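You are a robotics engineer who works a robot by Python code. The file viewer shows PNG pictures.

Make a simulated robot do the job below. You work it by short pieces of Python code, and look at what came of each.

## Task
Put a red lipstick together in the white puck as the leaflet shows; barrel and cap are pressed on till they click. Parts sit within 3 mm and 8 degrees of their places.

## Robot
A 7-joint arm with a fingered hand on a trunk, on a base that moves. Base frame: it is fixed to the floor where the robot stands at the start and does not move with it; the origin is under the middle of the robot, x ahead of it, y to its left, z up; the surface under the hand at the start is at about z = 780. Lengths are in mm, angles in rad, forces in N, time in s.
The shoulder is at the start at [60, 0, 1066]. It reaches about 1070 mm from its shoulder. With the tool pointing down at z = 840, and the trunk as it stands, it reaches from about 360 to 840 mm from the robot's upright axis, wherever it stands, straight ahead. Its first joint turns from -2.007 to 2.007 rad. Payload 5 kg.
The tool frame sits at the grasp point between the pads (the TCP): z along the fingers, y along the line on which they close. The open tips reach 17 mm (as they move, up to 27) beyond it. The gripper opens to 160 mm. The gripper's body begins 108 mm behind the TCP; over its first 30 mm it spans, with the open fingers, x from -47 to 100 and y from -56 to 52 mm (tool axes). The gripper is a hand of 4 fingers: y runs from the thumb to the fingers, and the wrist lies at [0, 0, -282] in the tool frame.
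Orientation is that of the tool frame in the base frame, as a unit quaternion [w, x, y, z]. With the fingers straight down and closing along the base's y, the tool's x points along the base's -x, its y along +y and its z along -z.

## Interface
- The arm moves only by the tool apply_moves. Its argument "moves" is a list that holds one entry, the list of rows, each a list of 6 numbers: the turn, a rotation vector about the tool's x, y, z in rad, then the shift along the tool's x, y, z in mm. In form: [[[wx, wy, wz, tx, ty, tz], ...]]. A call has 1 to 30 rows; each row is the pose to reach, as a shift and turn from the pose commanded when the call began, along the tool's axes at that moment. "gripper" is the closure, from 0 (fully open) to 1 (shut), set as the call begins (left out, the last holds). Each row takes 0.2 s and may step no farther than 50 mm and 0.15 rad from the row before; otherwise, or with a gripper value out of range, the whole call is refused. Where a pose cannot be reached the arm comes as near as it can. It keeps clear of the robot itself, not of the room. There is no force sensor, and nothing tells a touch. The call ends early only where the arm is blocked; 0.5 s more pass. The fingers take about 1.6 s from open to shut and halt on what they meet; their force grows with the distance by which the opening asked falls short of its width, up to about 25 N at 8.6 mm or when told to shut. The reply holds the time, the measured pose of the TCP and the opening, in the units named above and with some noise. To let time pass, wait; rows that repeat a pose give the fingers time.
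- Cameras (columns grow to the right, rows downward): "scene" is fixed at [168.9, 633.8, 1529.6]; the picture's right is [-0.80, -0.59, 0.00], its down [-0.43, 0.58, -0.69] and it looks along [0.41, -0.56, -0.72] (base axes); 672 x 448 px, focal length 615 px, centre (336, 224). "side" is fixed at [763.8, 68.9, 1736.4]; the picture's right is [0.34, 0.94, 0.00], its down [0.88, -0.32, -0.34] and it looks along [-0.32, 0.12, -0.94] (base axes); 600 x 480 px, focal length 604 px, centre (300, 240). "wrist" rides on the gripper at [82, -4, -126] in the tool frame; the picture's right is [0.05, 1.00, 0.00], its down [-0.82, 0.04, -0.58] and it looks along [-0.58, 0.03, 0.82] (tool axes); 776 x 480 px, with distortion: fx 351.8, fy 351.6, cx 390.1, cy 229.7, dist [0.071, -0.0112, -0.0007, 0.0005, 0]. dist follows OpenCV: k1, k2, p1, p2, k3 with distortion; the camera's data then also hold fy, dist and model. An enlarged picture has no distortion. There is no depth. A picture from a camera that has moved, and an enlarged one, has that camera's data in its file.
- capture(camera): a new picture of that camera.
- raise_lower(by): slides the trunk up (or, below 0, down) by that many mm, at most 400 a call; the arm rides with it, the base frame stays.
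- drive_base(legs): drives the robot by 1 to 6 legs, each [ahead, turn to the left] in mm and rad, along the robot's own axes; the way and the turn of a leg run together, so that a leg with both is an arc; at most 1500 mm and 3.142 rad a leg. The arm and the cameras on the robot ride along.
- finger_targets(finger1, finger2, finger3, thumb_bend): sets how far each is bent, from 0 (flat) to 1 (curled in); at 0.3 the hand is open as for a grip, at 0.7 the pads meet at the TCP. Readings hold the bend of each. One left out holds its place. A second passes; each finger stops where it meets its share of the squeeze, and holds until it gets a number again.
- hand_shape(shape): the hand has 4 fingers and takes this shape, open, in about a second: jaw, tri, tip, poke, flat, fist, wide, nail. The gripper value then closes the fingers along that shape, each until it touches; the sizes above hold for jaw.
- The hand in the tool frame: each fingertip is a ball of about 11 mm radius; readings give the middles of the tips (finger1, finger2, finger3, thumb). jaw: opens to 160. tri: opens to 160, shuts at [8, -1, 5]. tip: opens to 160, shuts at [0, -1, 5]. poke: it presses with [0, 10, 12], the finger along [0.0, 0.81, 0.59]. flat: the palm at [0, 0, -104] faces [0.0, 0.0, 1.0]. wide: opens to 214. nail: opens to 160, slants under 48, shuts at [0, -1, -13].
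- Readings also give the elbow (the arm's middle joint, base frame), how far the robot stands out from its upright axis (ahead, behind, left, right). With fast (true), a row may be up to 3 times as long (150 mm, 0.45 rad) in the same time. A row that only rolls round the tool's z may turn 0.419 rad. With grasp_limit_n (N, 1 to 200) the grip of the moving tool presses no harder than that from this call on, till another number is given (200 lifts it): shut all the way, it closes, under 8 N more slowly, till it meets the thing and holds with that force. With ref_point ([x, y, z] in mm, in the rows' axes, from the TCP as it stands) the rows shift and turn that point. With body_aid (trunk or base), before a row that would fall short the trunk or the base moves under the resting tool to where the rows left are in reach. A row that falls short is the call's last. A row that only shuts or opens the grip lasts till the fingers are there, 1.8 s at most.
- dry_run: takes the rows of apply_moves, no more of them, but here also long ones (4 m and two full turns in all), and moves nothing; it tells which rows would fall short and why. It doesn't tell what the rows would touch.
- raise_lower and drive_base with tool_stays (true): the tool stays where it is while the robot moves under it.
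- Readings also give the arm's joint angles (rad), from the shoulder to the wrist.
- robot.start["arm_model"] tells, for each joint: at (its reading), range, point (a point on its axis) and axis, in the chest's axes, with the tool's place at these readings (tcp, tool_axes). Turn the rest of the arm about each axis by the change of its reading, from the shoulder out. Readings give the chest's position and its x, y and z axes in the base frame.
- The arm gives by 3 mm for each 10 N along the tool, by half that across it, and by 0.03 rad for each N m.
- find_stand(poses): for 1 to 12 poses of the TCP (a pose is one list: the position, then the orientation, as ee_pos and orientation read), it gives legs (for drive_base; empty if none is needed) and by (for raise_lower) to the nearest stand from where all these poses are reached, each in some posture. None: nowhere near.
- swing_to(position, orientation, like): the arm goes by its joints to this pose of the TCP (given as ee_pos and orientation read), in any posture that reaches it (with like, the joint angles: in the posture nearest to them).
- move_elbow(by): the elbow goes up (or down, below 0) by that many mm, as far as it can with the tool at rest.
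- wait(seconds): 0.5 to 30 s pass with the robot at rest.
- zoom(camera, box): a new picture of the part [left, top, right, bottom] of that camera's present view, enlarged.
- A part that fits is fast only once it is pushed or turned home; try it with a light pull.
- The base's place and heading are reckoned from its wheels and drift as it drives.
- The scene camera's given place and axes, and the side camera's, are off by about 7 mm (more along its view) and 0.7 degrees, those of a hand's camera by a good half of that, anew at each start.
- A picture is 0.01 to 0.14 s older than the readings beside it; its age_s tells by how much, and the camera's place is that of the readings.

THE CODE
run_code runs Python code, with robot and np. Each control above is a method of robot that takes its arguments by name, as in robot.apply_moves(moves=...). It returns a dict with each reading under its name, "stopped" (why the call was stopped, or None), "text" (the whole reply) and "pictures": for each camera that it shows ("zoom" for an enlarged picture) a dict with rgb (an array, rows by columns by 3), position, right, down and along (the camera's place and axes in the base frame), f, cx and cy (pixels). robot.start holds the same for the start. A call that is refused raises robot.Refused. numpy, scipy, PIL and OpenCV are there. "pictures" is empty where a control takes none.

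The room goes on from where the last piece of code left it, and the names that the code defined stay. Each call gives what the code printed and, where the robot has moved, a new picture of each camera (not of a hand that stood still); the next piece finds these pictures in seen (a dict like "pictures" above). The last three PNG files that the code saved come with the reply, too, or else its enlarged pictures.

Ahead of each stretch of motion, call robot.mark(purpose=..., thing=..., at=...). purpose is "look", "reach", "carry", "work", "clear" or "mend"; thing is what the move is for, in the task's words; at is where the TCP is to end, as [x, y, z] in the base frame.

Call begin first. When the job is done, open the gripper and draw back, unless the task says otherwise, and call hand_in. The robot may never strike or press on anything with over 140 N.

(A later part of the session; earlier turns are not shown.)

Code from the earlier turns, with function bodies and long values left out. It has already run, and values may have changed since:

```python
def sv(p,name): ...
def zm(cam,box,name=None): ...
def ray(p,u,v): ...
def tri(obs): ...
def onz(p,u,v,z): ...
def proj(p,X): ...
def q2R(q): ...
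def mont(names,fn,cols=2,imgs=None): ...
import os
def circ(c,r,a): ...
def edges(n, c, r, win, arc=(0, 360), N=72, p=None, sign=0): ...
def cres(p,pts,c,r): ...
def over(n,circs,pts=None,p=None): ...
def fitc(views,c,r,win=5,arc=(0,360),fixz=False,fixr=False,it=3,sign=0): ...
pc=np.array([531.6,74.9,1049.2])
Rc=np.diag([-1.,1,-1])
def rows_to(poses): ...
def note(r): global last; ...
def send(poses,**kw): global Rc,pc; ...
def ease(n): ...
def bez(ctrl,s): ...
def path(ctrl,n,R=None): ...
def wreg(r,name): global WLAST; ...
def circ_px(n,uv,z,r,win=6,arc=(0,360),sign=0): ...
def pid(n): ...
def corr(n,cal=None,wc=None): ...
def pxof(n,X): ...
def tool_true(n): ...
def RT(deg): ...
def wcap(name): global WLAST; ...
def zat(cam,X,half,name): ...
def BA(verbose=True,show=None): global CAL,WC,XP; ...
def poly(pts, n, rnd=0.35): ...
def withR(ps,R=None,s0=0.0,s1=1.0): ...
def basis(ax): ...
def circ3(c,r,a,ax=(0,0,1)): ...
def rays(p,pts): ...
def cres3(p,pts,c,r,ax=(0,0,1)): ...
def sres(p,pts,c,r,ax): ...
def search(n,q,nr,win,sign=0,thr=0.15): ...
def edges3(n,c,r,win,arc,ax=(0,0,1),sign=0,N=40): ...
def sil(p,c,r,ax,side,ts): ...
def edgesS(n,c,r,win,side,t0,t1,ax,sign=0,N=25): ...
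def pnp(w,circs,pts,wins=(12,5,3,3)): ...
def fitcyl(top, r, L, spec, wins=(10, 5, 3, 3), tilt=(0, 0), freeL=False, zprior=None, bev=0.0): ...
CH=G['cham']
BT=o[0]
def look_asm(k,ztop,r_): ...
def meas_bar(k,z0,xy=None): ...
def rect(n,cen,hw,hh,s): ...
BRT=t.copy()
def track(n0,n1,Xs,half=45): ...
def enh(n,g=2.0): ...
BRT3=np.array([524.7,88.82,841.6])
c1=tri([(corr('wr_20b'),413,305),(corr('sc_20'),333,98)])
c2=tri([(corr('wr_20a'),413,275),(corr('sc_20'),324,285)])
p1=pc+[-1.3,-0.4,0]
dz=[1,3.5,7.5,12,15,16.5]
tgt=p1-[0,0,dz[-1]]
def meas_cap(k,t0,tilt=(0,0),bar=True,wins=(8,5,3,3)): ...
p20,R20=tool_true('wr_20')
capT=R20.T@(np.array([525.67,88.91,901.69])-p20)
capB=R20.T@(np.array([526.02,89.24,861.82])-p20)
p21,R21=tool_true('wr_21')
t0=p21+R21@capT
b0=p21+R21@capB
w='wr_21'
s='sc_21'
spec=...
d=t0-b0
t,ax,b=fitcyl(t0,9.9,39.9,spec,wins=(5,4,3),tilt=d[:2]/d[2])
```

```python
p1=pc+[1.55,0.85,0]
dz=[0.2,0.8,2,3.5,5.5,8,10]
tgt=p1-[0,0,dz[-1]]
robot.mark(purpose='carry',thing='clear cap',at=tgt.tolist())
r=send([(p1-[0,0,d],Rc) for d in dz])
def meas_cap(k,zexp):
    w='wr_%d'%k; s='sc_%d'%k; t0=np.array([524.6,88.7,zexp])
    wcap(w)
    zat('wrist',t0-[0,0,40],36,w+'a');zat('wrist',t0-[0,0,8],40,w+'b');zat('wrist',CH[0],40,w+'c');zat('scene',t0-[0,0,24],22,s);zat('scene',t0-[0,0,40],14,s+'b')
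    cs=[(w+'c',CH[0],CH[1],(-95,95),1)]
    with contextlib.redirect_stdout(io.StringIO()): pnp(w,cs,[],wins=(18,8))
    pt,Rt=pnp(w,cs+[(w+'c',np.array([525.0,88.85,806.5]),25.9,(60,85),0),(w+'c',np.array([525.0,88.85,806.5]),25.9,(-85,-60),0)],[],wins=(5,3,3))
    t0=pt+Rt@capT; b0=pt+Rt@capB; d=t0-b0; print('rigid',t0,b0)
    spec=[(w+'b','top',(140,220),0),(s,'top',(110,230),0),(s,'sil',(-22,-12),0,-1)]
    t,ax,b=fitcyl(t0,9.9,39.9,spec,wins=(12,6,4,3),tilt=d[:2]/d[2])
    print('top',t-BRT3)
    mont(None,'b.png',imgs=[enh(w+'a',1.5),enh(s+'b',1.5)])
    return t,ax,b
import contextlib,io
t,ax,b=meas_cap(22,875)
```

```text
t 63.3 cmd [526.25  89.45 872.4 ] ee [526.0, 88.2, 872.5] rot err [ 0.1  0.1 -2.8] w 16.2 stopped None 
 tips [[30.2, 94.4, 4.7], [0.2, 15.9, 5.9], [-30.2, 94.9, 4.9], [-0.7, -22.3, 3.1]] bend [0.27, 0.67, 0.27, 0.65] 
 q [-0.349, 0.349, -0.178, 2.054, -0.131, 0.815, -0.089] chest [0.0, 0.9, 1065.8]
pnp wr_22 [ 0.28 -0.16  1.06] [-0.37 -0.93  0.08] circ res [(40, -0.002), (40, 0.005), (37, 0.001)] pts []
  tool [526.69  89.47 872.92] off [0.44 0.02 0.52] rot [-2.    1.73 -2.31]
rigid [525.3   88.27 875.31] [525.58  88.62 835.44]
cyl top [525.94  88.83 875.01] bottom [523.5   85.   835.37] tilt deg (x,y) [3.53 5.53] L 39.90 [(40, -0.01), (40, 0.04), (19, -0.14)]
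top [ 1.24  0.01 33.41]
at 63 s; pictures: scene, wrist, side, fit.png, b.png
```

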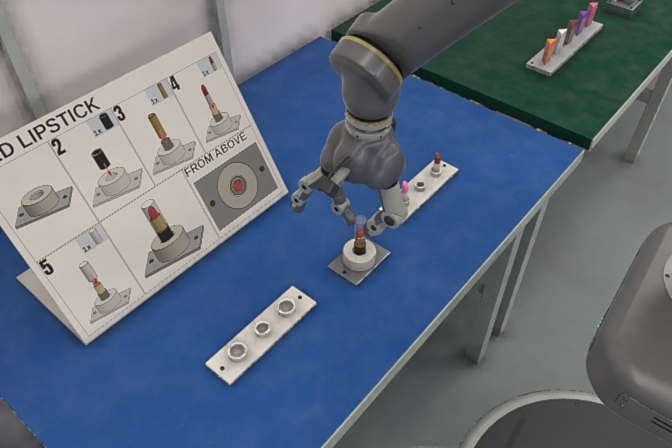

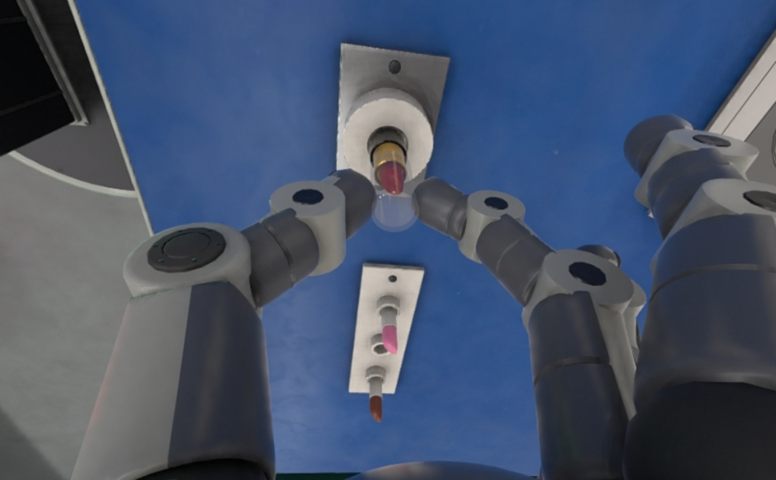

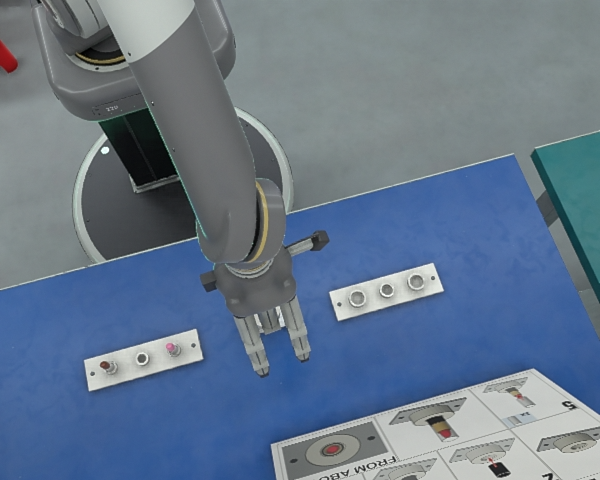

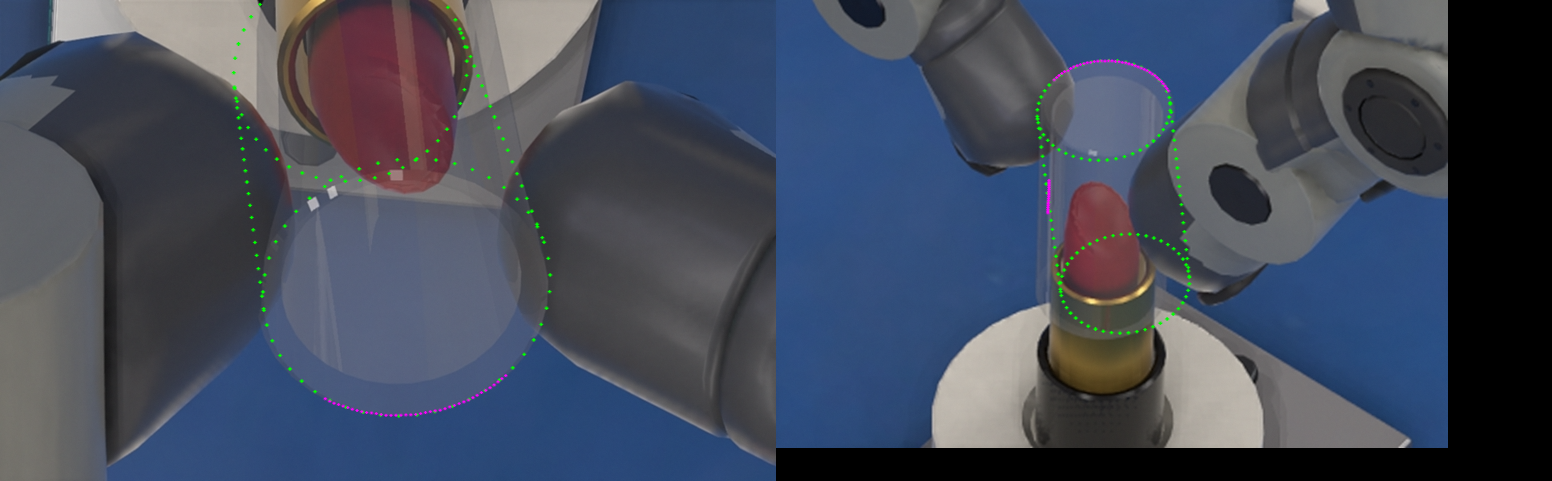

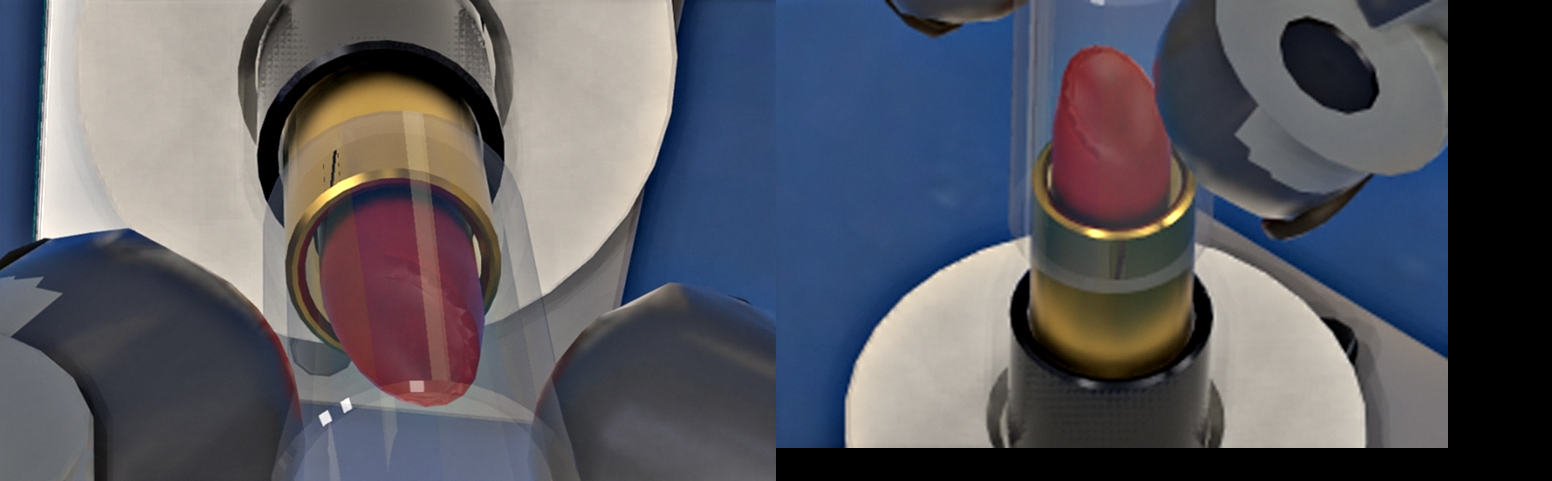

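```python
p0_=pc.copy()
dz=[0,1,3,5.5,8,10.5,13,15,17,18.2,18.6]
seq=[p0_+np.array([-1.3,-0.3,0])*min(1,0.3+d/12)-[0,0,d] for d in dz]
robot.mark(purpose='work',thing='clear cap',at=seq[-1].tolist())
r=send([(p,Rc) for p in seq],gripper=1.0,grasp_limit_n=25)
def meas_cap(k,zexp):
    w='wr_%d'%k; s='sc_%d'%k; t0=np.array([524.8,88.8,zexp])
    wcap(w)
    zat('wrist',t0-[0,0,40],36,w+'a');zat('wrist',t0-[0,0,8],40,w+'b');zat('wrist',CH[0],40,w+'c');zat('scene',t0-[0,0,24],22,s);zat('scene',t0-[0,0,40],12,s+'b')
    cs=[(w+'c',CH[0],CH[1],(-95,95),1)]
    with contextlib.redirect_stdout(io.StringIO()): pnp(w,cs,[],wins=(18,8))
    pt,Rt=pnp(w,cs+[(w+'c',np.array([525.0,88.85,806.5]),25.9,(60,85),0),(w+'c',np.array([525.0,88.85,806.5]),25.9,(-85,-60),0)],[],wins=(5,3,3))
    t1=pt+Rt@capT; print('rigid',t1)
    spec=[(w+'b','top',(140,220),0),(s,'top',(110,230),0)]
    t,ax,b=fitcyl([t1[0],t1[1],zexp],9.9,39.9,spec,wins=(14,6,4,3))
    print('top',t-BRT3)
    mont(None,'b.png',imgs=[enh(w+'a',1.5),enh(s+'b',1.5)])
    return t,ax,b
t,ax,b=meas_cap(23,863)
```

```text
t 65.5 cmd [524.95  89.15 853.8 ] ee [525.8, 89.1, 857.3] rot err [ 0.1 -2.7 -2.8] w 15.2 stopped None 
 tips [[30.1, 95.3, 4.0], [0.2, 15.9, 5.9], [-30.2, 94.9, 4.9], [-0.1, -19.8, 3.3]] bend [0.27, 0.68, 0.26, 0.65] 
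 q [-0.344, 0.374, -0.173, 2.066, -0.11, 0.768, -0.082] chest [0.1, -0.0, 1066.5]
pnp wr_23 [-1.31 -0.32  1.27] [-0.47  0.15 -0.33] circ res [(39, 0.003), (37, -0.001), (36, 0.001)] pts []
  tool [525.79  89.12 859.08] off [ 0.84 -0.03  5.28] rot [ 0.51 -3.54 -3.12]
rigid [524.38  87.91 861.45]
cyl top [525.7   88.07 862.53] bottom [524.55  87.37 822.65] tilt deg (x,y) [1.66 1.01] L 39.90 [(40, 0.02), (40, -0.05)]
top [ 1.   -0.75 20.93]
at 66 s; pictures: scene, wrist, side, fit.png, b.png
```

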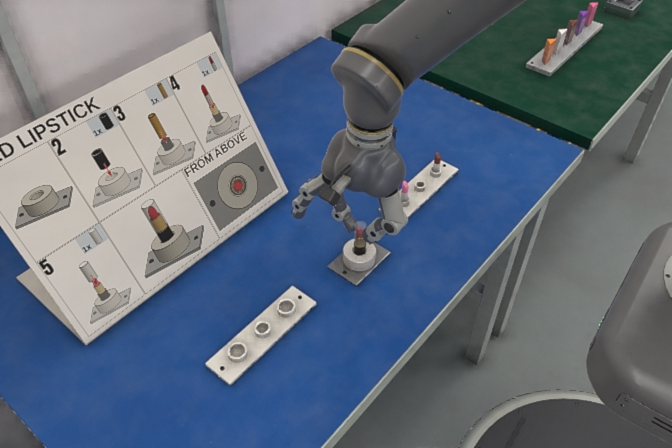

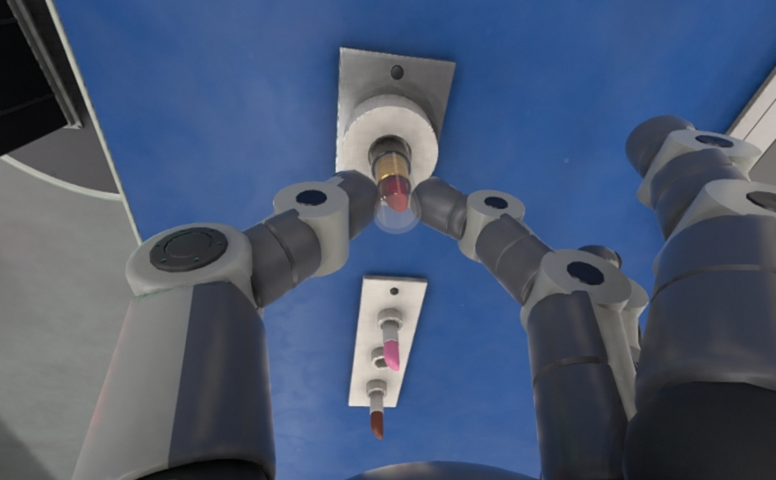

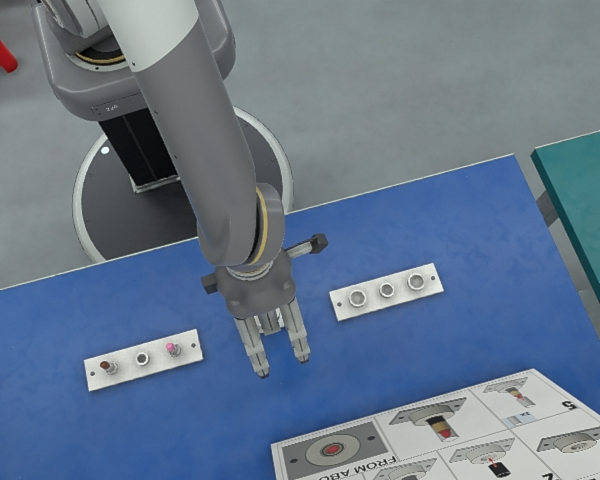

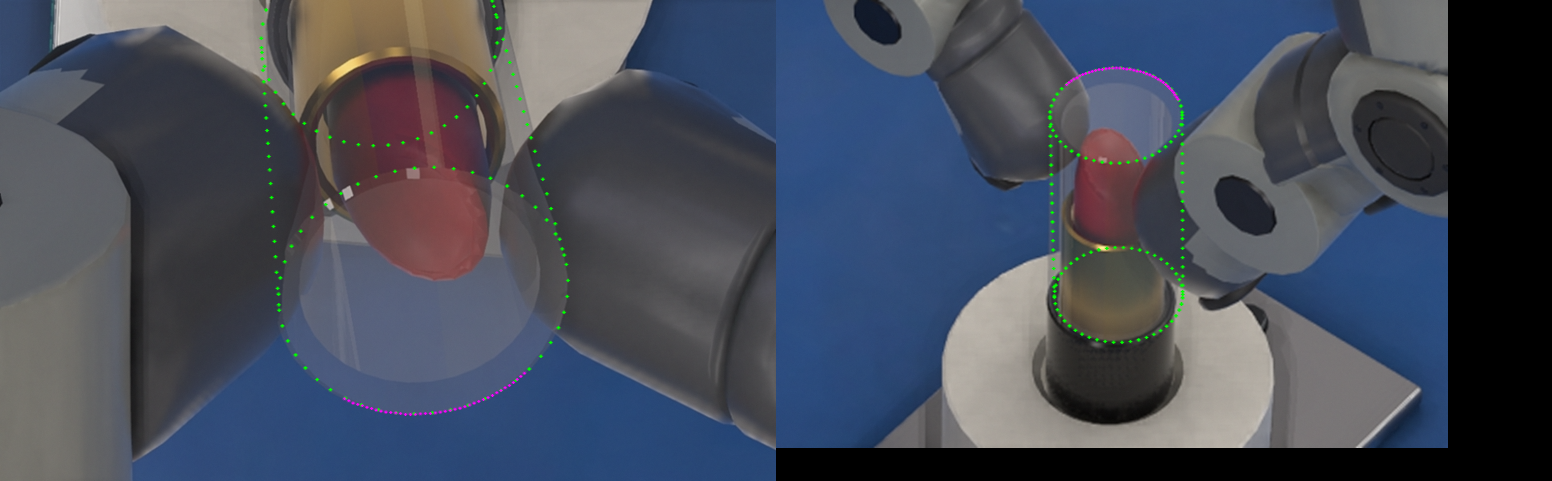

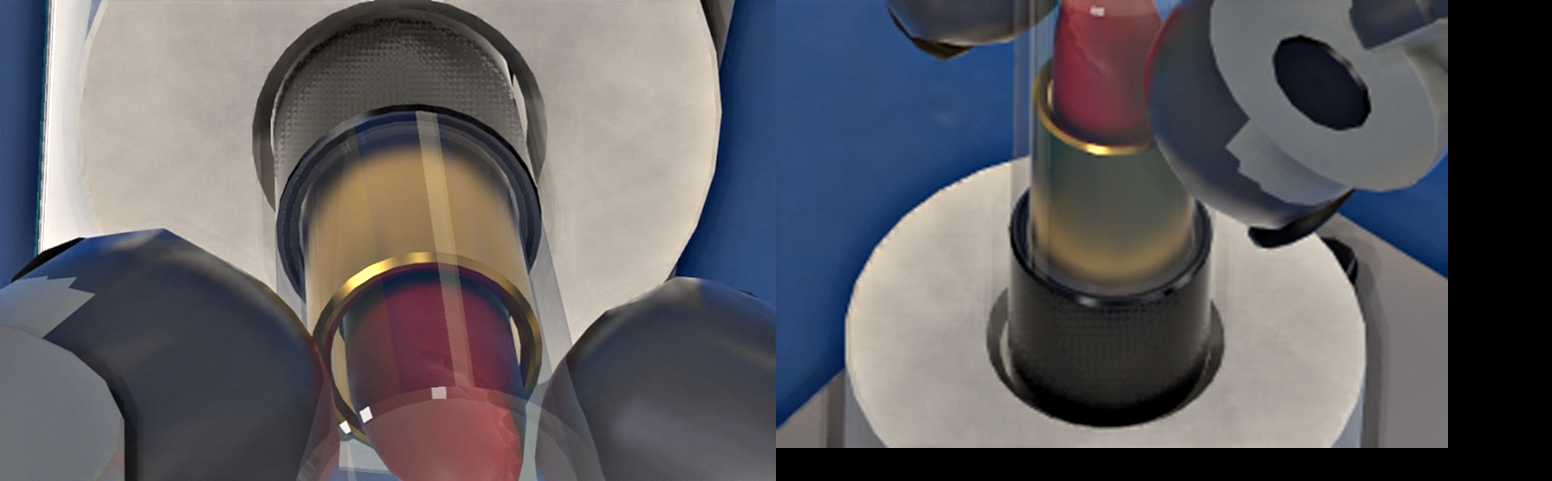

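```python
p0_=pc.copy(); tgt=np.array([524.9,89.5,863.2])
robot.mark(purpose='work',thing='clear cap',at=tgt.tolist())
r=send([(p0_+(tgt-p0_)*s,Rc) for s in ease(5)])
t,ax,b=meas_cap(24,866)
mont(None,'c.png',imgs=[over('wr_24a',[(BT*[0,0,1]+[524.8,88.8,0],9.9)]),over('sc_24b',[(BT*[0,0,1]+[524.8,88.8,0],9.9)])])
```

```text
t 66.6 cmd [524.9  89.5 863.2] ee [525.4, 89.2, 862.6] rot err [-1.3 -1.3 -2.9] w 15.1 stopped None 
 tips [[30.1, 95.3, 4.0], [0.2, 15.9, 5.9], [-30.2, 94.9, 4.9], [-0.1, -19.8, 3.3]] bend [0.27, 0.68, 0.26, 0.65] 
 q [-0.347, 0.363, -0.175, 2.066, -0.119, 0.782, -0.082] chest [0.6, 0.1, 1066.3]
pnp wr_24 [-0.6  -0.67 -0.24] [-0.39  0.38 -0.2 ] circ res [(40, 0.011), (33, -0.018), (36, 0.014)] pts []
  tool [524.82  89.76 863.21] off [-0.08  0.26  0.01] rot [-0.43 -0.76 -2.39]
rigid [523.42  88.55 865.59]
cyl top [525.12  88.34 865.4 ] bottom [522.18  88.15 825.61] tilt deg (x,y) [4.24 0.28] L 39.90 [(40, 0.05), (40, -0.04)]
top [ 0.42 -0.48 23.8 ]
at 67 s; pictures: scene, wrist, side, fit.png, b.png, c.png
```

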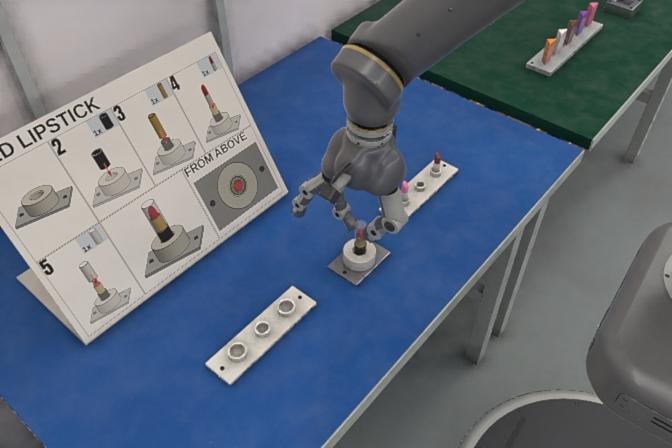

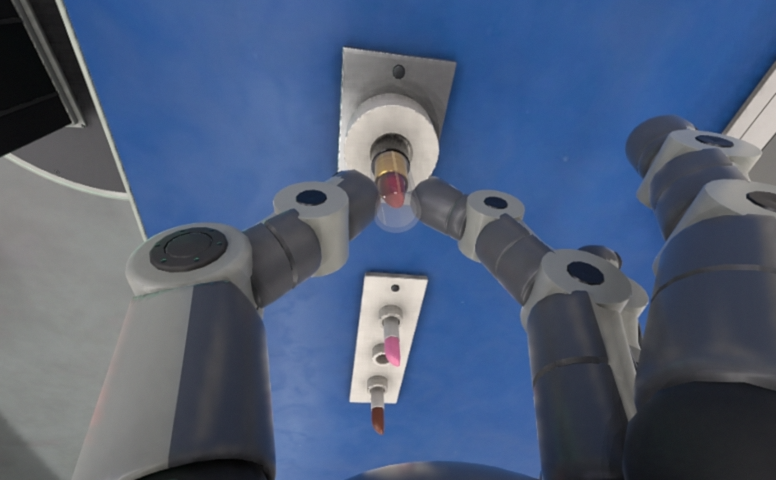

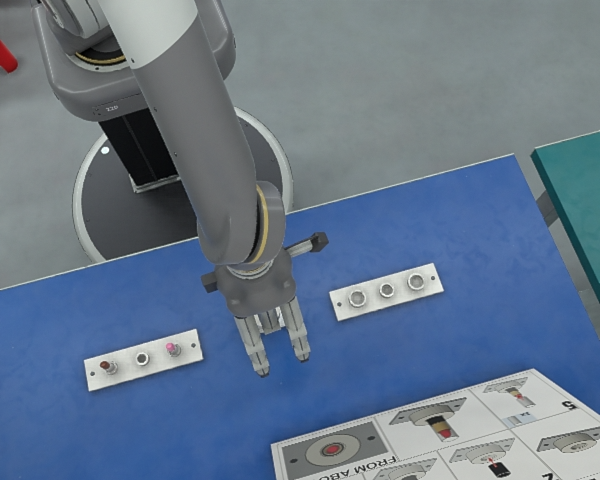

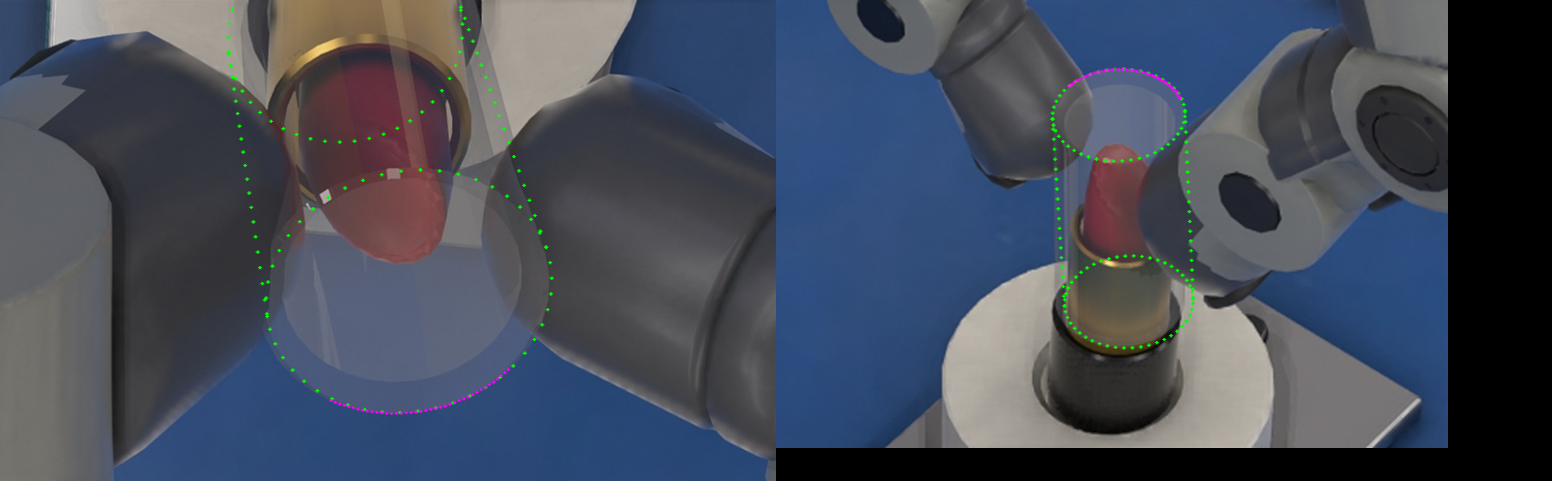

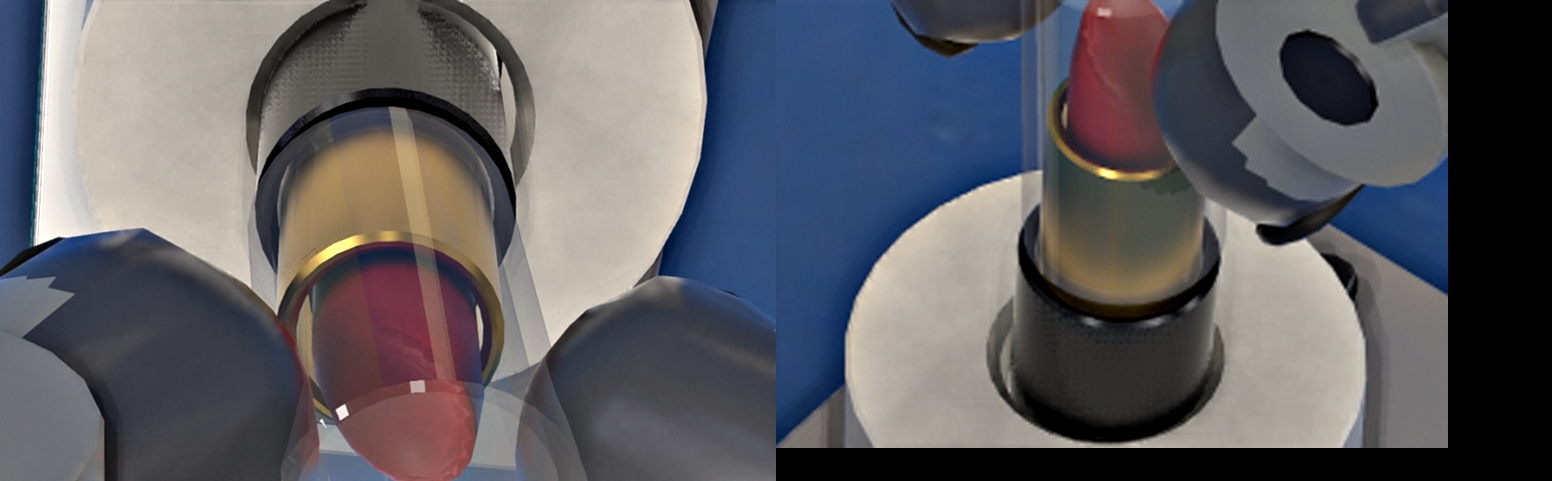

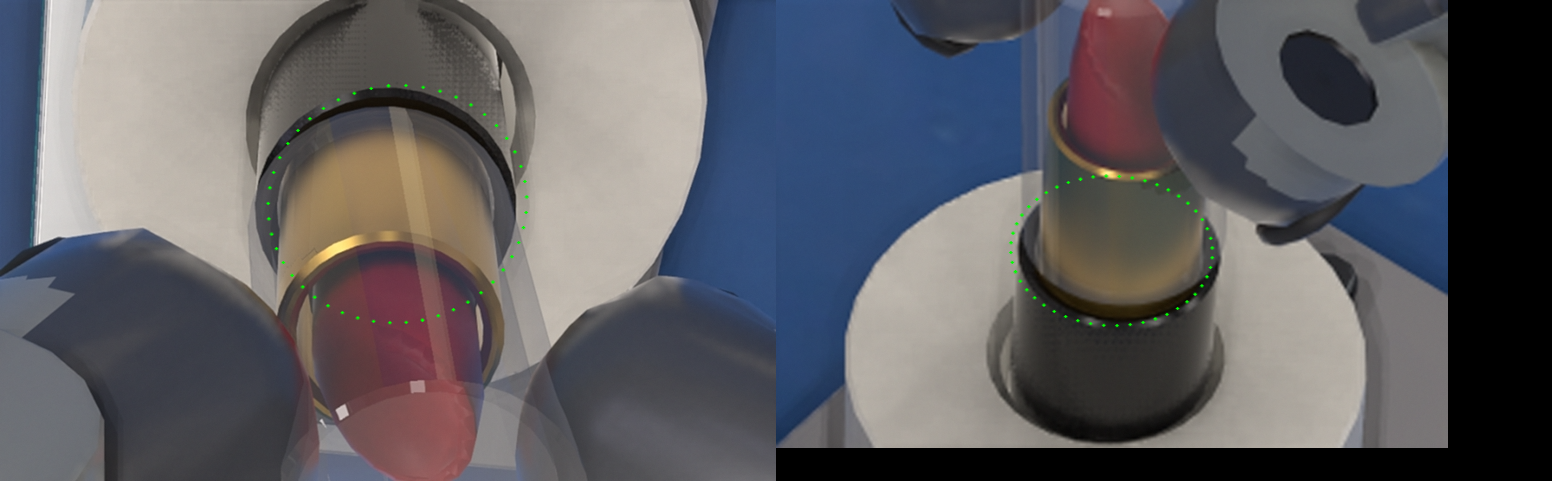

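```python
for k,zc in [(23,862.5),(24,865.4)]:
    w='wr_%d'%k; s='sc_%d'%k; print('--',k)
    x0=525.0 if k==23 else 524.0
    tb,_,_=fitcyl([x0,88.4,841.5],7.93,46,[(w+'a','top',(-90,90),0),(s+'b','top',(-80,20),-1)],wins=(8,5,3))
    tb2,_,_=fitcyl([x0,88.6,822.1],9.9,29,[(w+'a','top',(-70,70),1)],wins=(8,5,3),zprior=(822.1,0.05))
    spec=[(w+'b','top',(140,220),0),(s,'top',(110,230),0),(s,'sil',(-30,-14),0,-1),(w+'a','sil',(-34,-24),0,1),(w+'a','sil',(-34,-26),0,-1)]
    t,ax,b=fitcyl([525.5 if k==23 else 525.0,88.3,zc],9.9,39.9,spec,wins=(6,4,3),tilt=(0.012 if k==23 else 0.02,-0.005))
    os.replace('fit.png','f%d.png'%k)
zat('wrist',[524.8,88.8,848],26,'wr_24z'); zat('scene',[524.8,88.8,846],14,'sc_24z')
mont(None,'c.png',imgs=[enh('wr_24z',1.6),enh('sc_24z',1.6)])
```

```text
-- 23
cyl top [525.32  88.25 841.39] bottom [525.17  88.19 795.39] tilt deg (x,y) [0.19 0.07] L 46.00 [(38, 0.01), (38, 0.01)]
cyl top [525.01  88.57 822.1 ] bottom [524.33  89.35 793.12] tilt deg (x,y) [ 1.34 -1.53] L 29.00 [(35, -0.0)]
cyl top [525.6   87.94 862.69] bottom [524.92  88.65 822.8 ] tilt deg (x,y) [ 0.99 -1.02] L 39.90 [(40, 0.03), (40, -0.02), (24, -0.01), (12, 0.08), (25, 0.03)]
-- 24
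cyl top [523.77  87.2  839.58] bottom [520.83  89.11 793.71] tilt deg (x,y) [ 3.67 -2.39] L 46.00 [(31, -0.01), (40, -0.0)]
cyl top [523.9   88.68 822.1 ] bottom [524.72  89.39 793.12] tilt deg (x,y) [-1.63 -1.4 ] L 29.00 [(39, -0.01)]
cyl top [524.8   88.18 865.07] bottom [524.44  87.68 825.17] tilt deg (x,y) [0.53 0.72] L 39.90 [(40, 0.08), (40, -0.06), (25, 0.02), (11, -0.01), (3, 0.04)]
at 67 s; pictures: f23.png, f24.png, c.png
```

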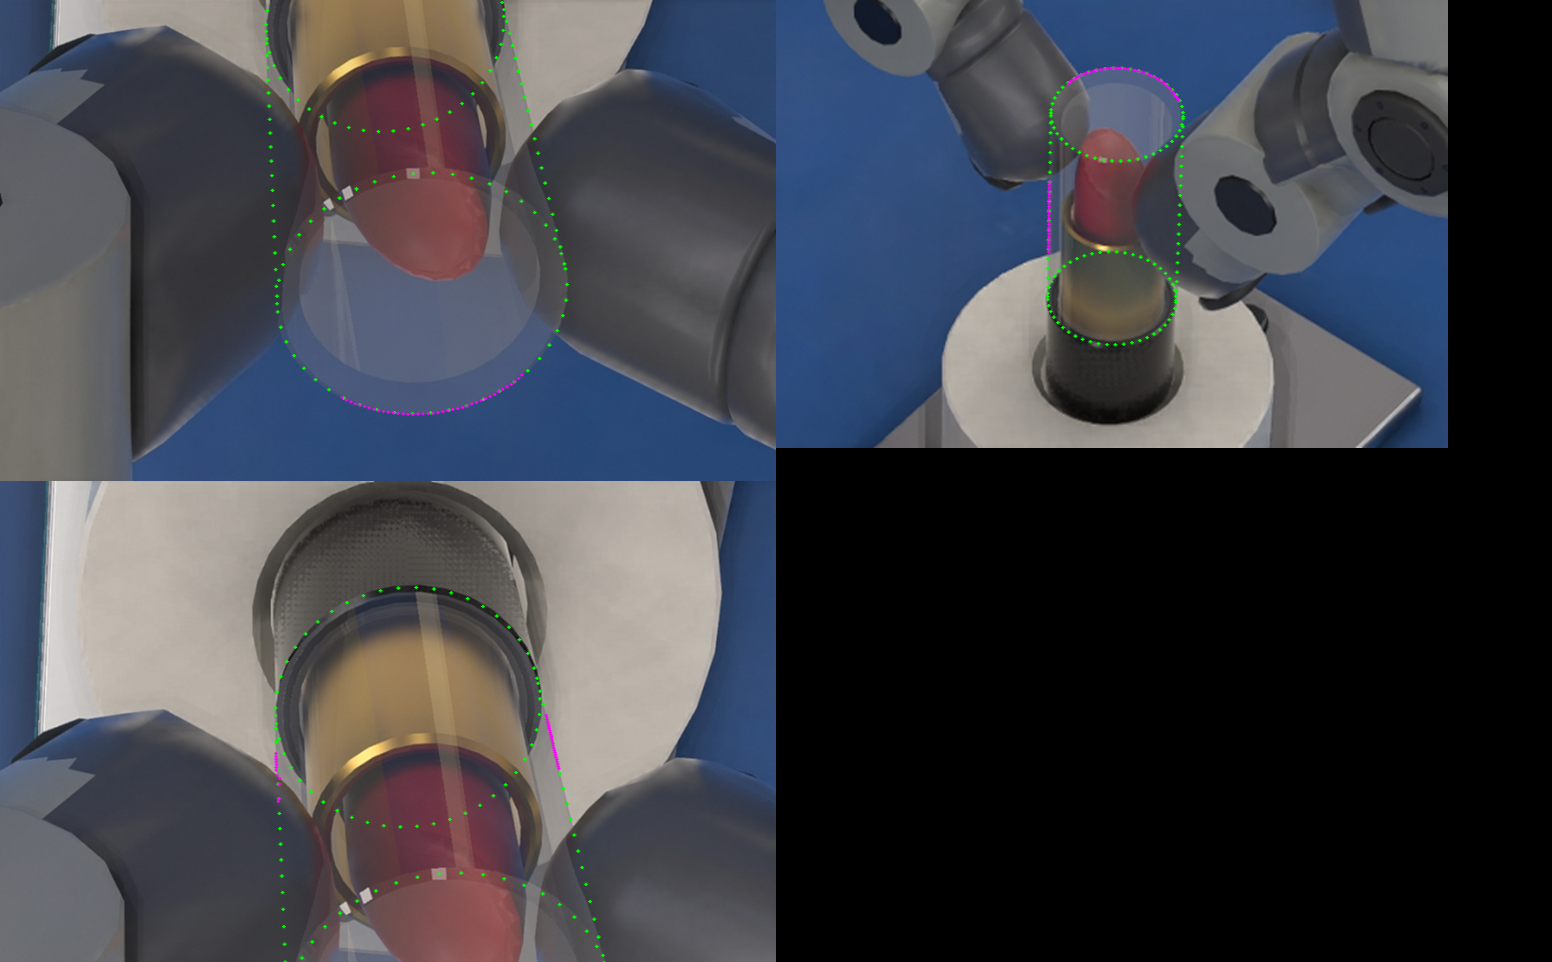

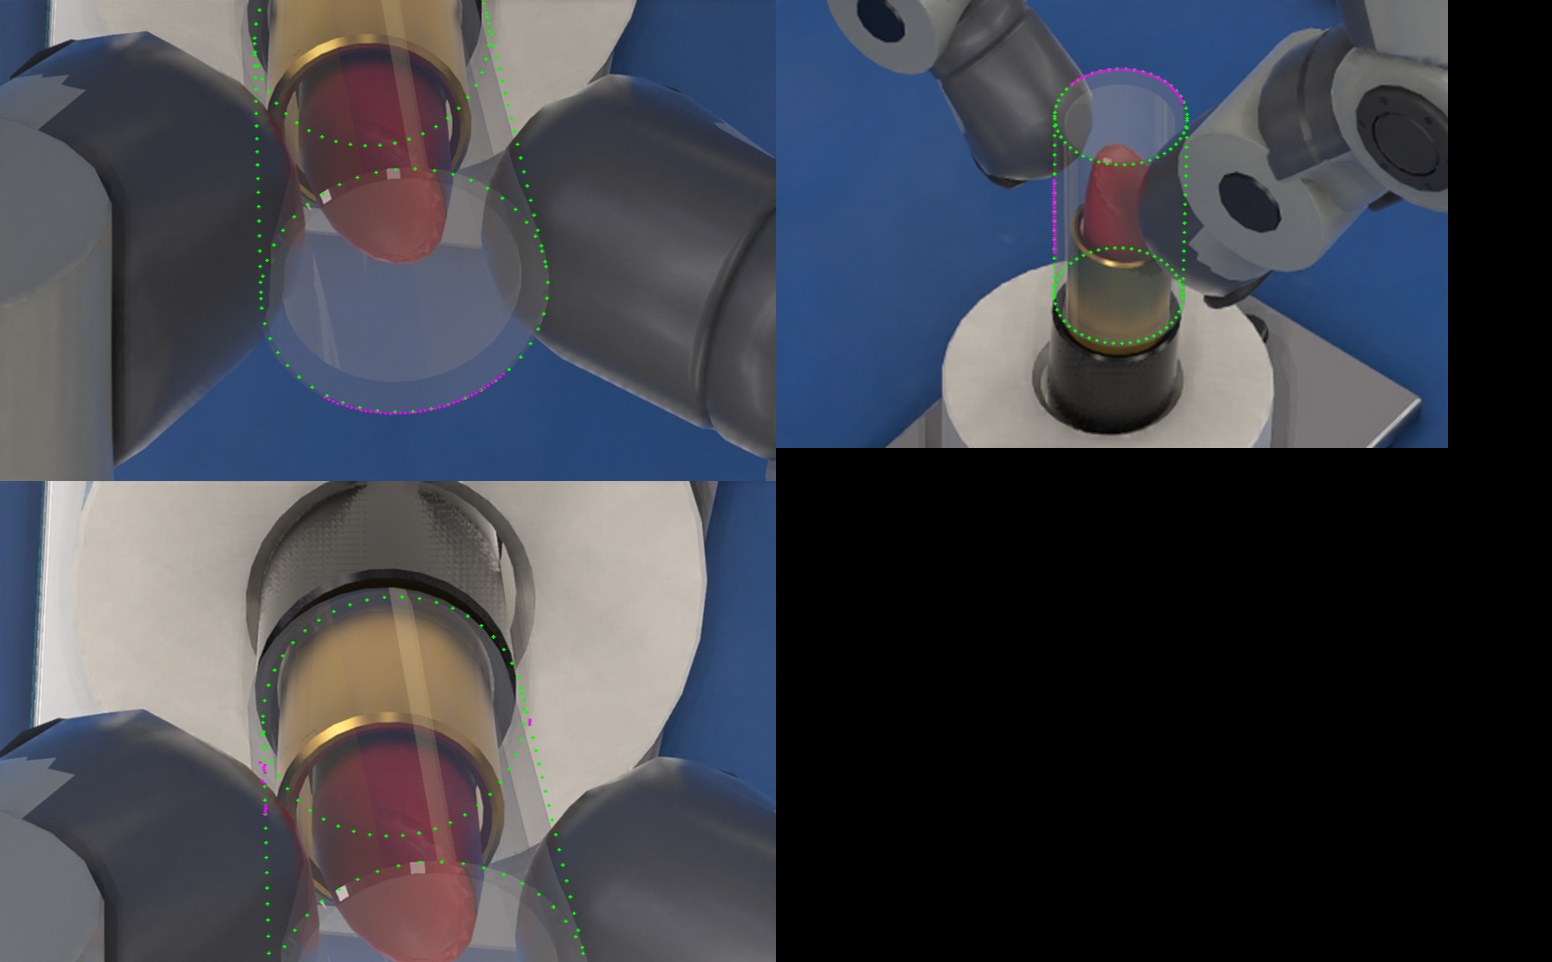

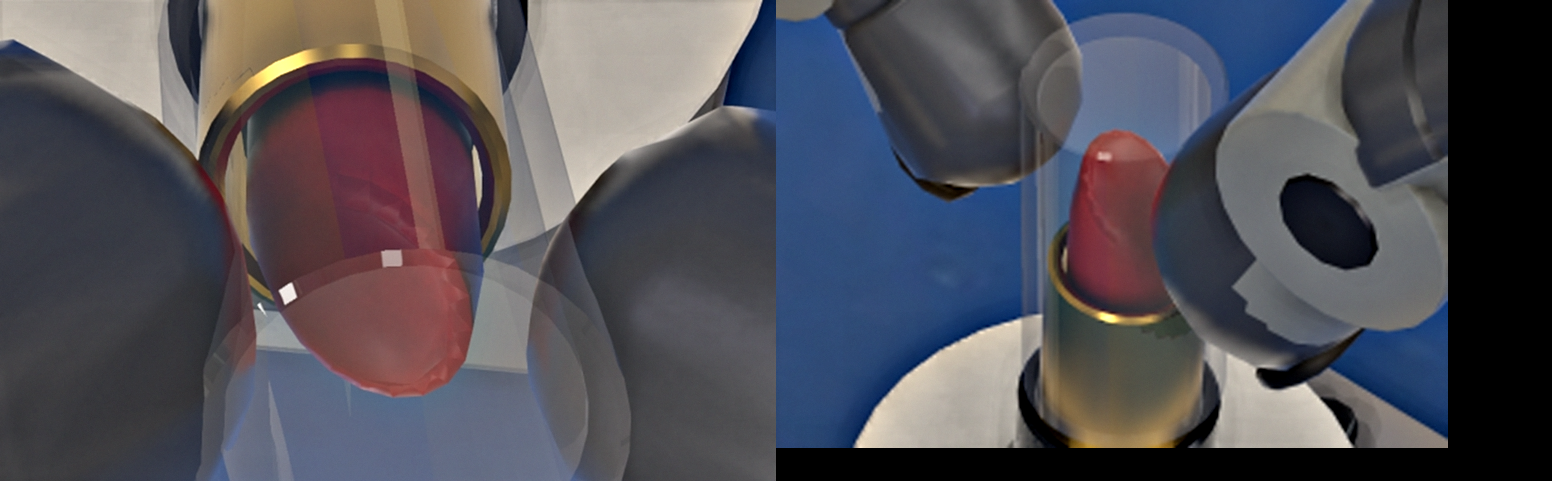

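```python
p0_=pc.copy(); tgt=pc+[0,0,21.5]
robot.mark(purpose='mend',thing='clear cap',at=tgt.tolist())
r=send([(p0_+(tgt-p0_)*s,Rc) for s in ease(7)],gripper=1.0,grasp_limit_n=12)
k=25; w='wr_25'; s='sc_25'; t0=np.array([524.6,88.6,886.8])
wcap(w)
zat('wrist',t0-[0,0,40],34,w+'a');zat('wrist',t0-[0,0,8],40,w+'b');zat('wrist',CH[0],40,w+'c');zat('scene',t0-[0,0,24],22,s);zat('scene',t0-[0,0,42],14,s+'b')
cs=[(w+'c',CH[0],CH[1],(-95,95),1)]
with contextlib.redirect_stdout(io.StringIO()): pnp(w,cs,[],wins=(18,8))
pt,Rt=pnp(w,cs+[(w+'c',np.array([525.0,88.85,806.5]),25.9,(60,85),0),(w+'c',np.array([525.0,88.85,806.5]),25.9,(-85,-60),0)],[],wins=(5,3,3))
mont(None,'a.png',imgs=[enh(w+'a',1.6),enh(w+'b',1.6),enh(s,1.6),enh(s+'b',1.6)])
print(pt+Rt@capT,pt+Rt@capB)
```

```text
t 68.2 cmd [524.9  89.5 884.7] ee [526.3, 89.0, 883.7] rot err [-1.3 -1.3 -2.9] w 14.6 stopped None 
 tips [[30.1, 95.3, 4.0], [0.2, 15.9, 5.9], [-30.7, 93.8, 5.1], [0.2, -21.5, 3.0]] bend [0.27, 0.67, 0.27, 0.65] 
 q [-0.353, 0.326, -0.18, 2.051, -0.148, 0.845, -0.091] chest [0.6, 0.2, 1066.4]
pnp wr_25 [-0.05  0.86  0.53] [ 0.46 -0.24  0.02] circ res [(40, 0.008), (40, -0.011), (37, 0.009)] pts []
  tool [525.77  89.97 884.74] off [0.87 0.47 0.04] rot [-1.43  1.7  -2.01]
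[524.38  88.77 887.13] [524.65  89.14 847.26]
at 68 s; pictures: scene, wrist, side, a.png
```

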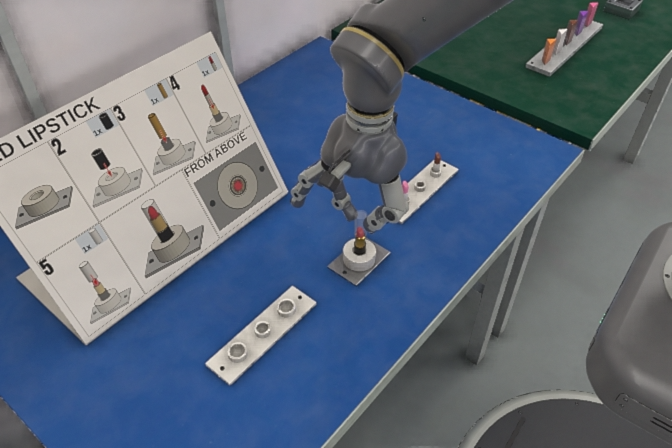

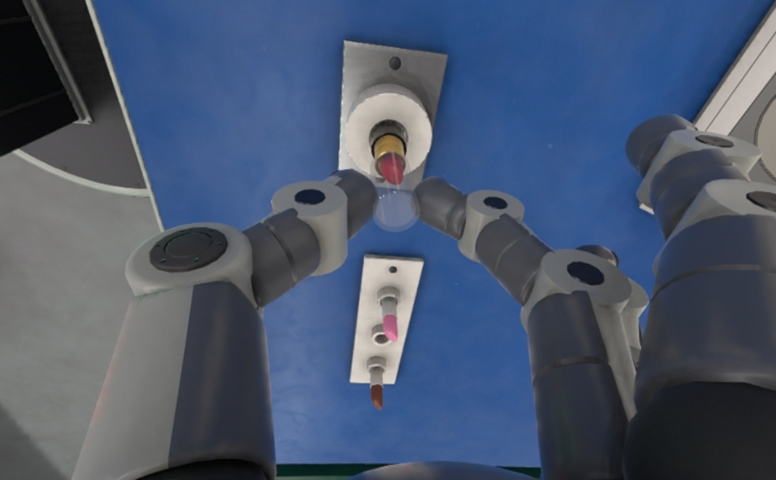

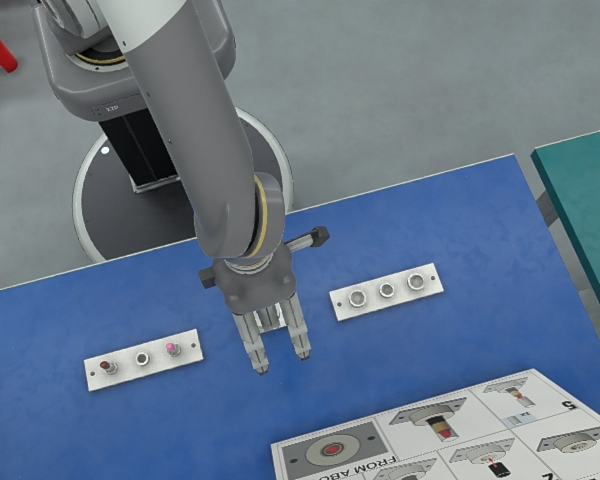

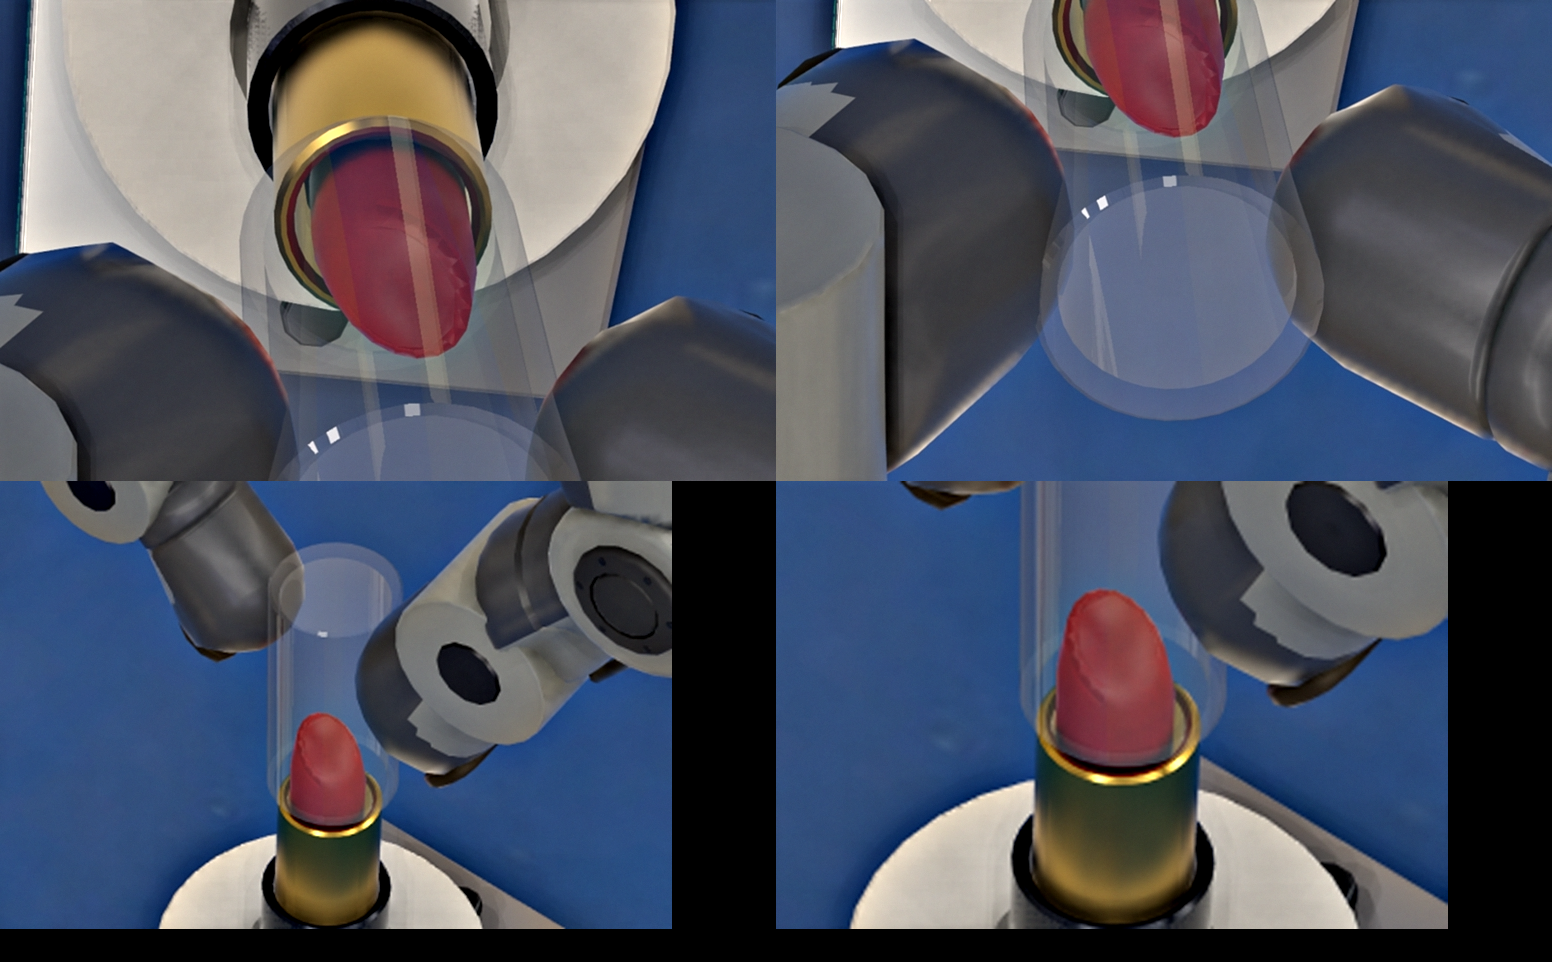

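```python
tb,_,_=fitcyl([524.7,88.8,841.6],7.93,46,[(w+'a','top',(40,100),0),(w+'a','top',(-100,-40),0),(s+'b','top',(-90,90),-1)],wins=(5,4,3),zprior=(841.6,0.1))
spec=[(w+'b','top',(130,230),0),(w+'a','sil',(-37,-25),0,1),(w+'a','sil',(-37,-25),0,-1),(s,'top',(110,230),0),(s+'b','bot',(55,90),0),(s+'b','bot',(-90,-60),0),(s,'sil',(-34,-16),0,-1)]
t,ax,b=fitcyl([525.3,88.8,887.0],9.9,39.9,spec,wins=(8,5,4,3),tilt=(0.015,0.01))
print('bottom from barrel top',b-tb,'top',t-tb)
```

```text
cyl top [524.69  88.64 841.55] bottom [525.54  88.76 795.55] tilt deg (x,y) [-1.06 -0.15] L 46.00 [(40, 0.02), (40, 0.03), (37, 0.02)]
cyl top [525.32  88.3  886.17] bottom [524.22  88.73 846.29] tilt deg (x,y) [ 1.57 -0.63] L 39.90 [(40, 0.03), (18, 0.14), (25, 0.14), (40, -0.02), (40, 0.02), (36, -0.02), (25, 0.06)]
bottom from barrel top [-0.46  0.09  4.75] top [ 0.63 -0.34 44.63]
at 68 s; pictures: fit.png
```

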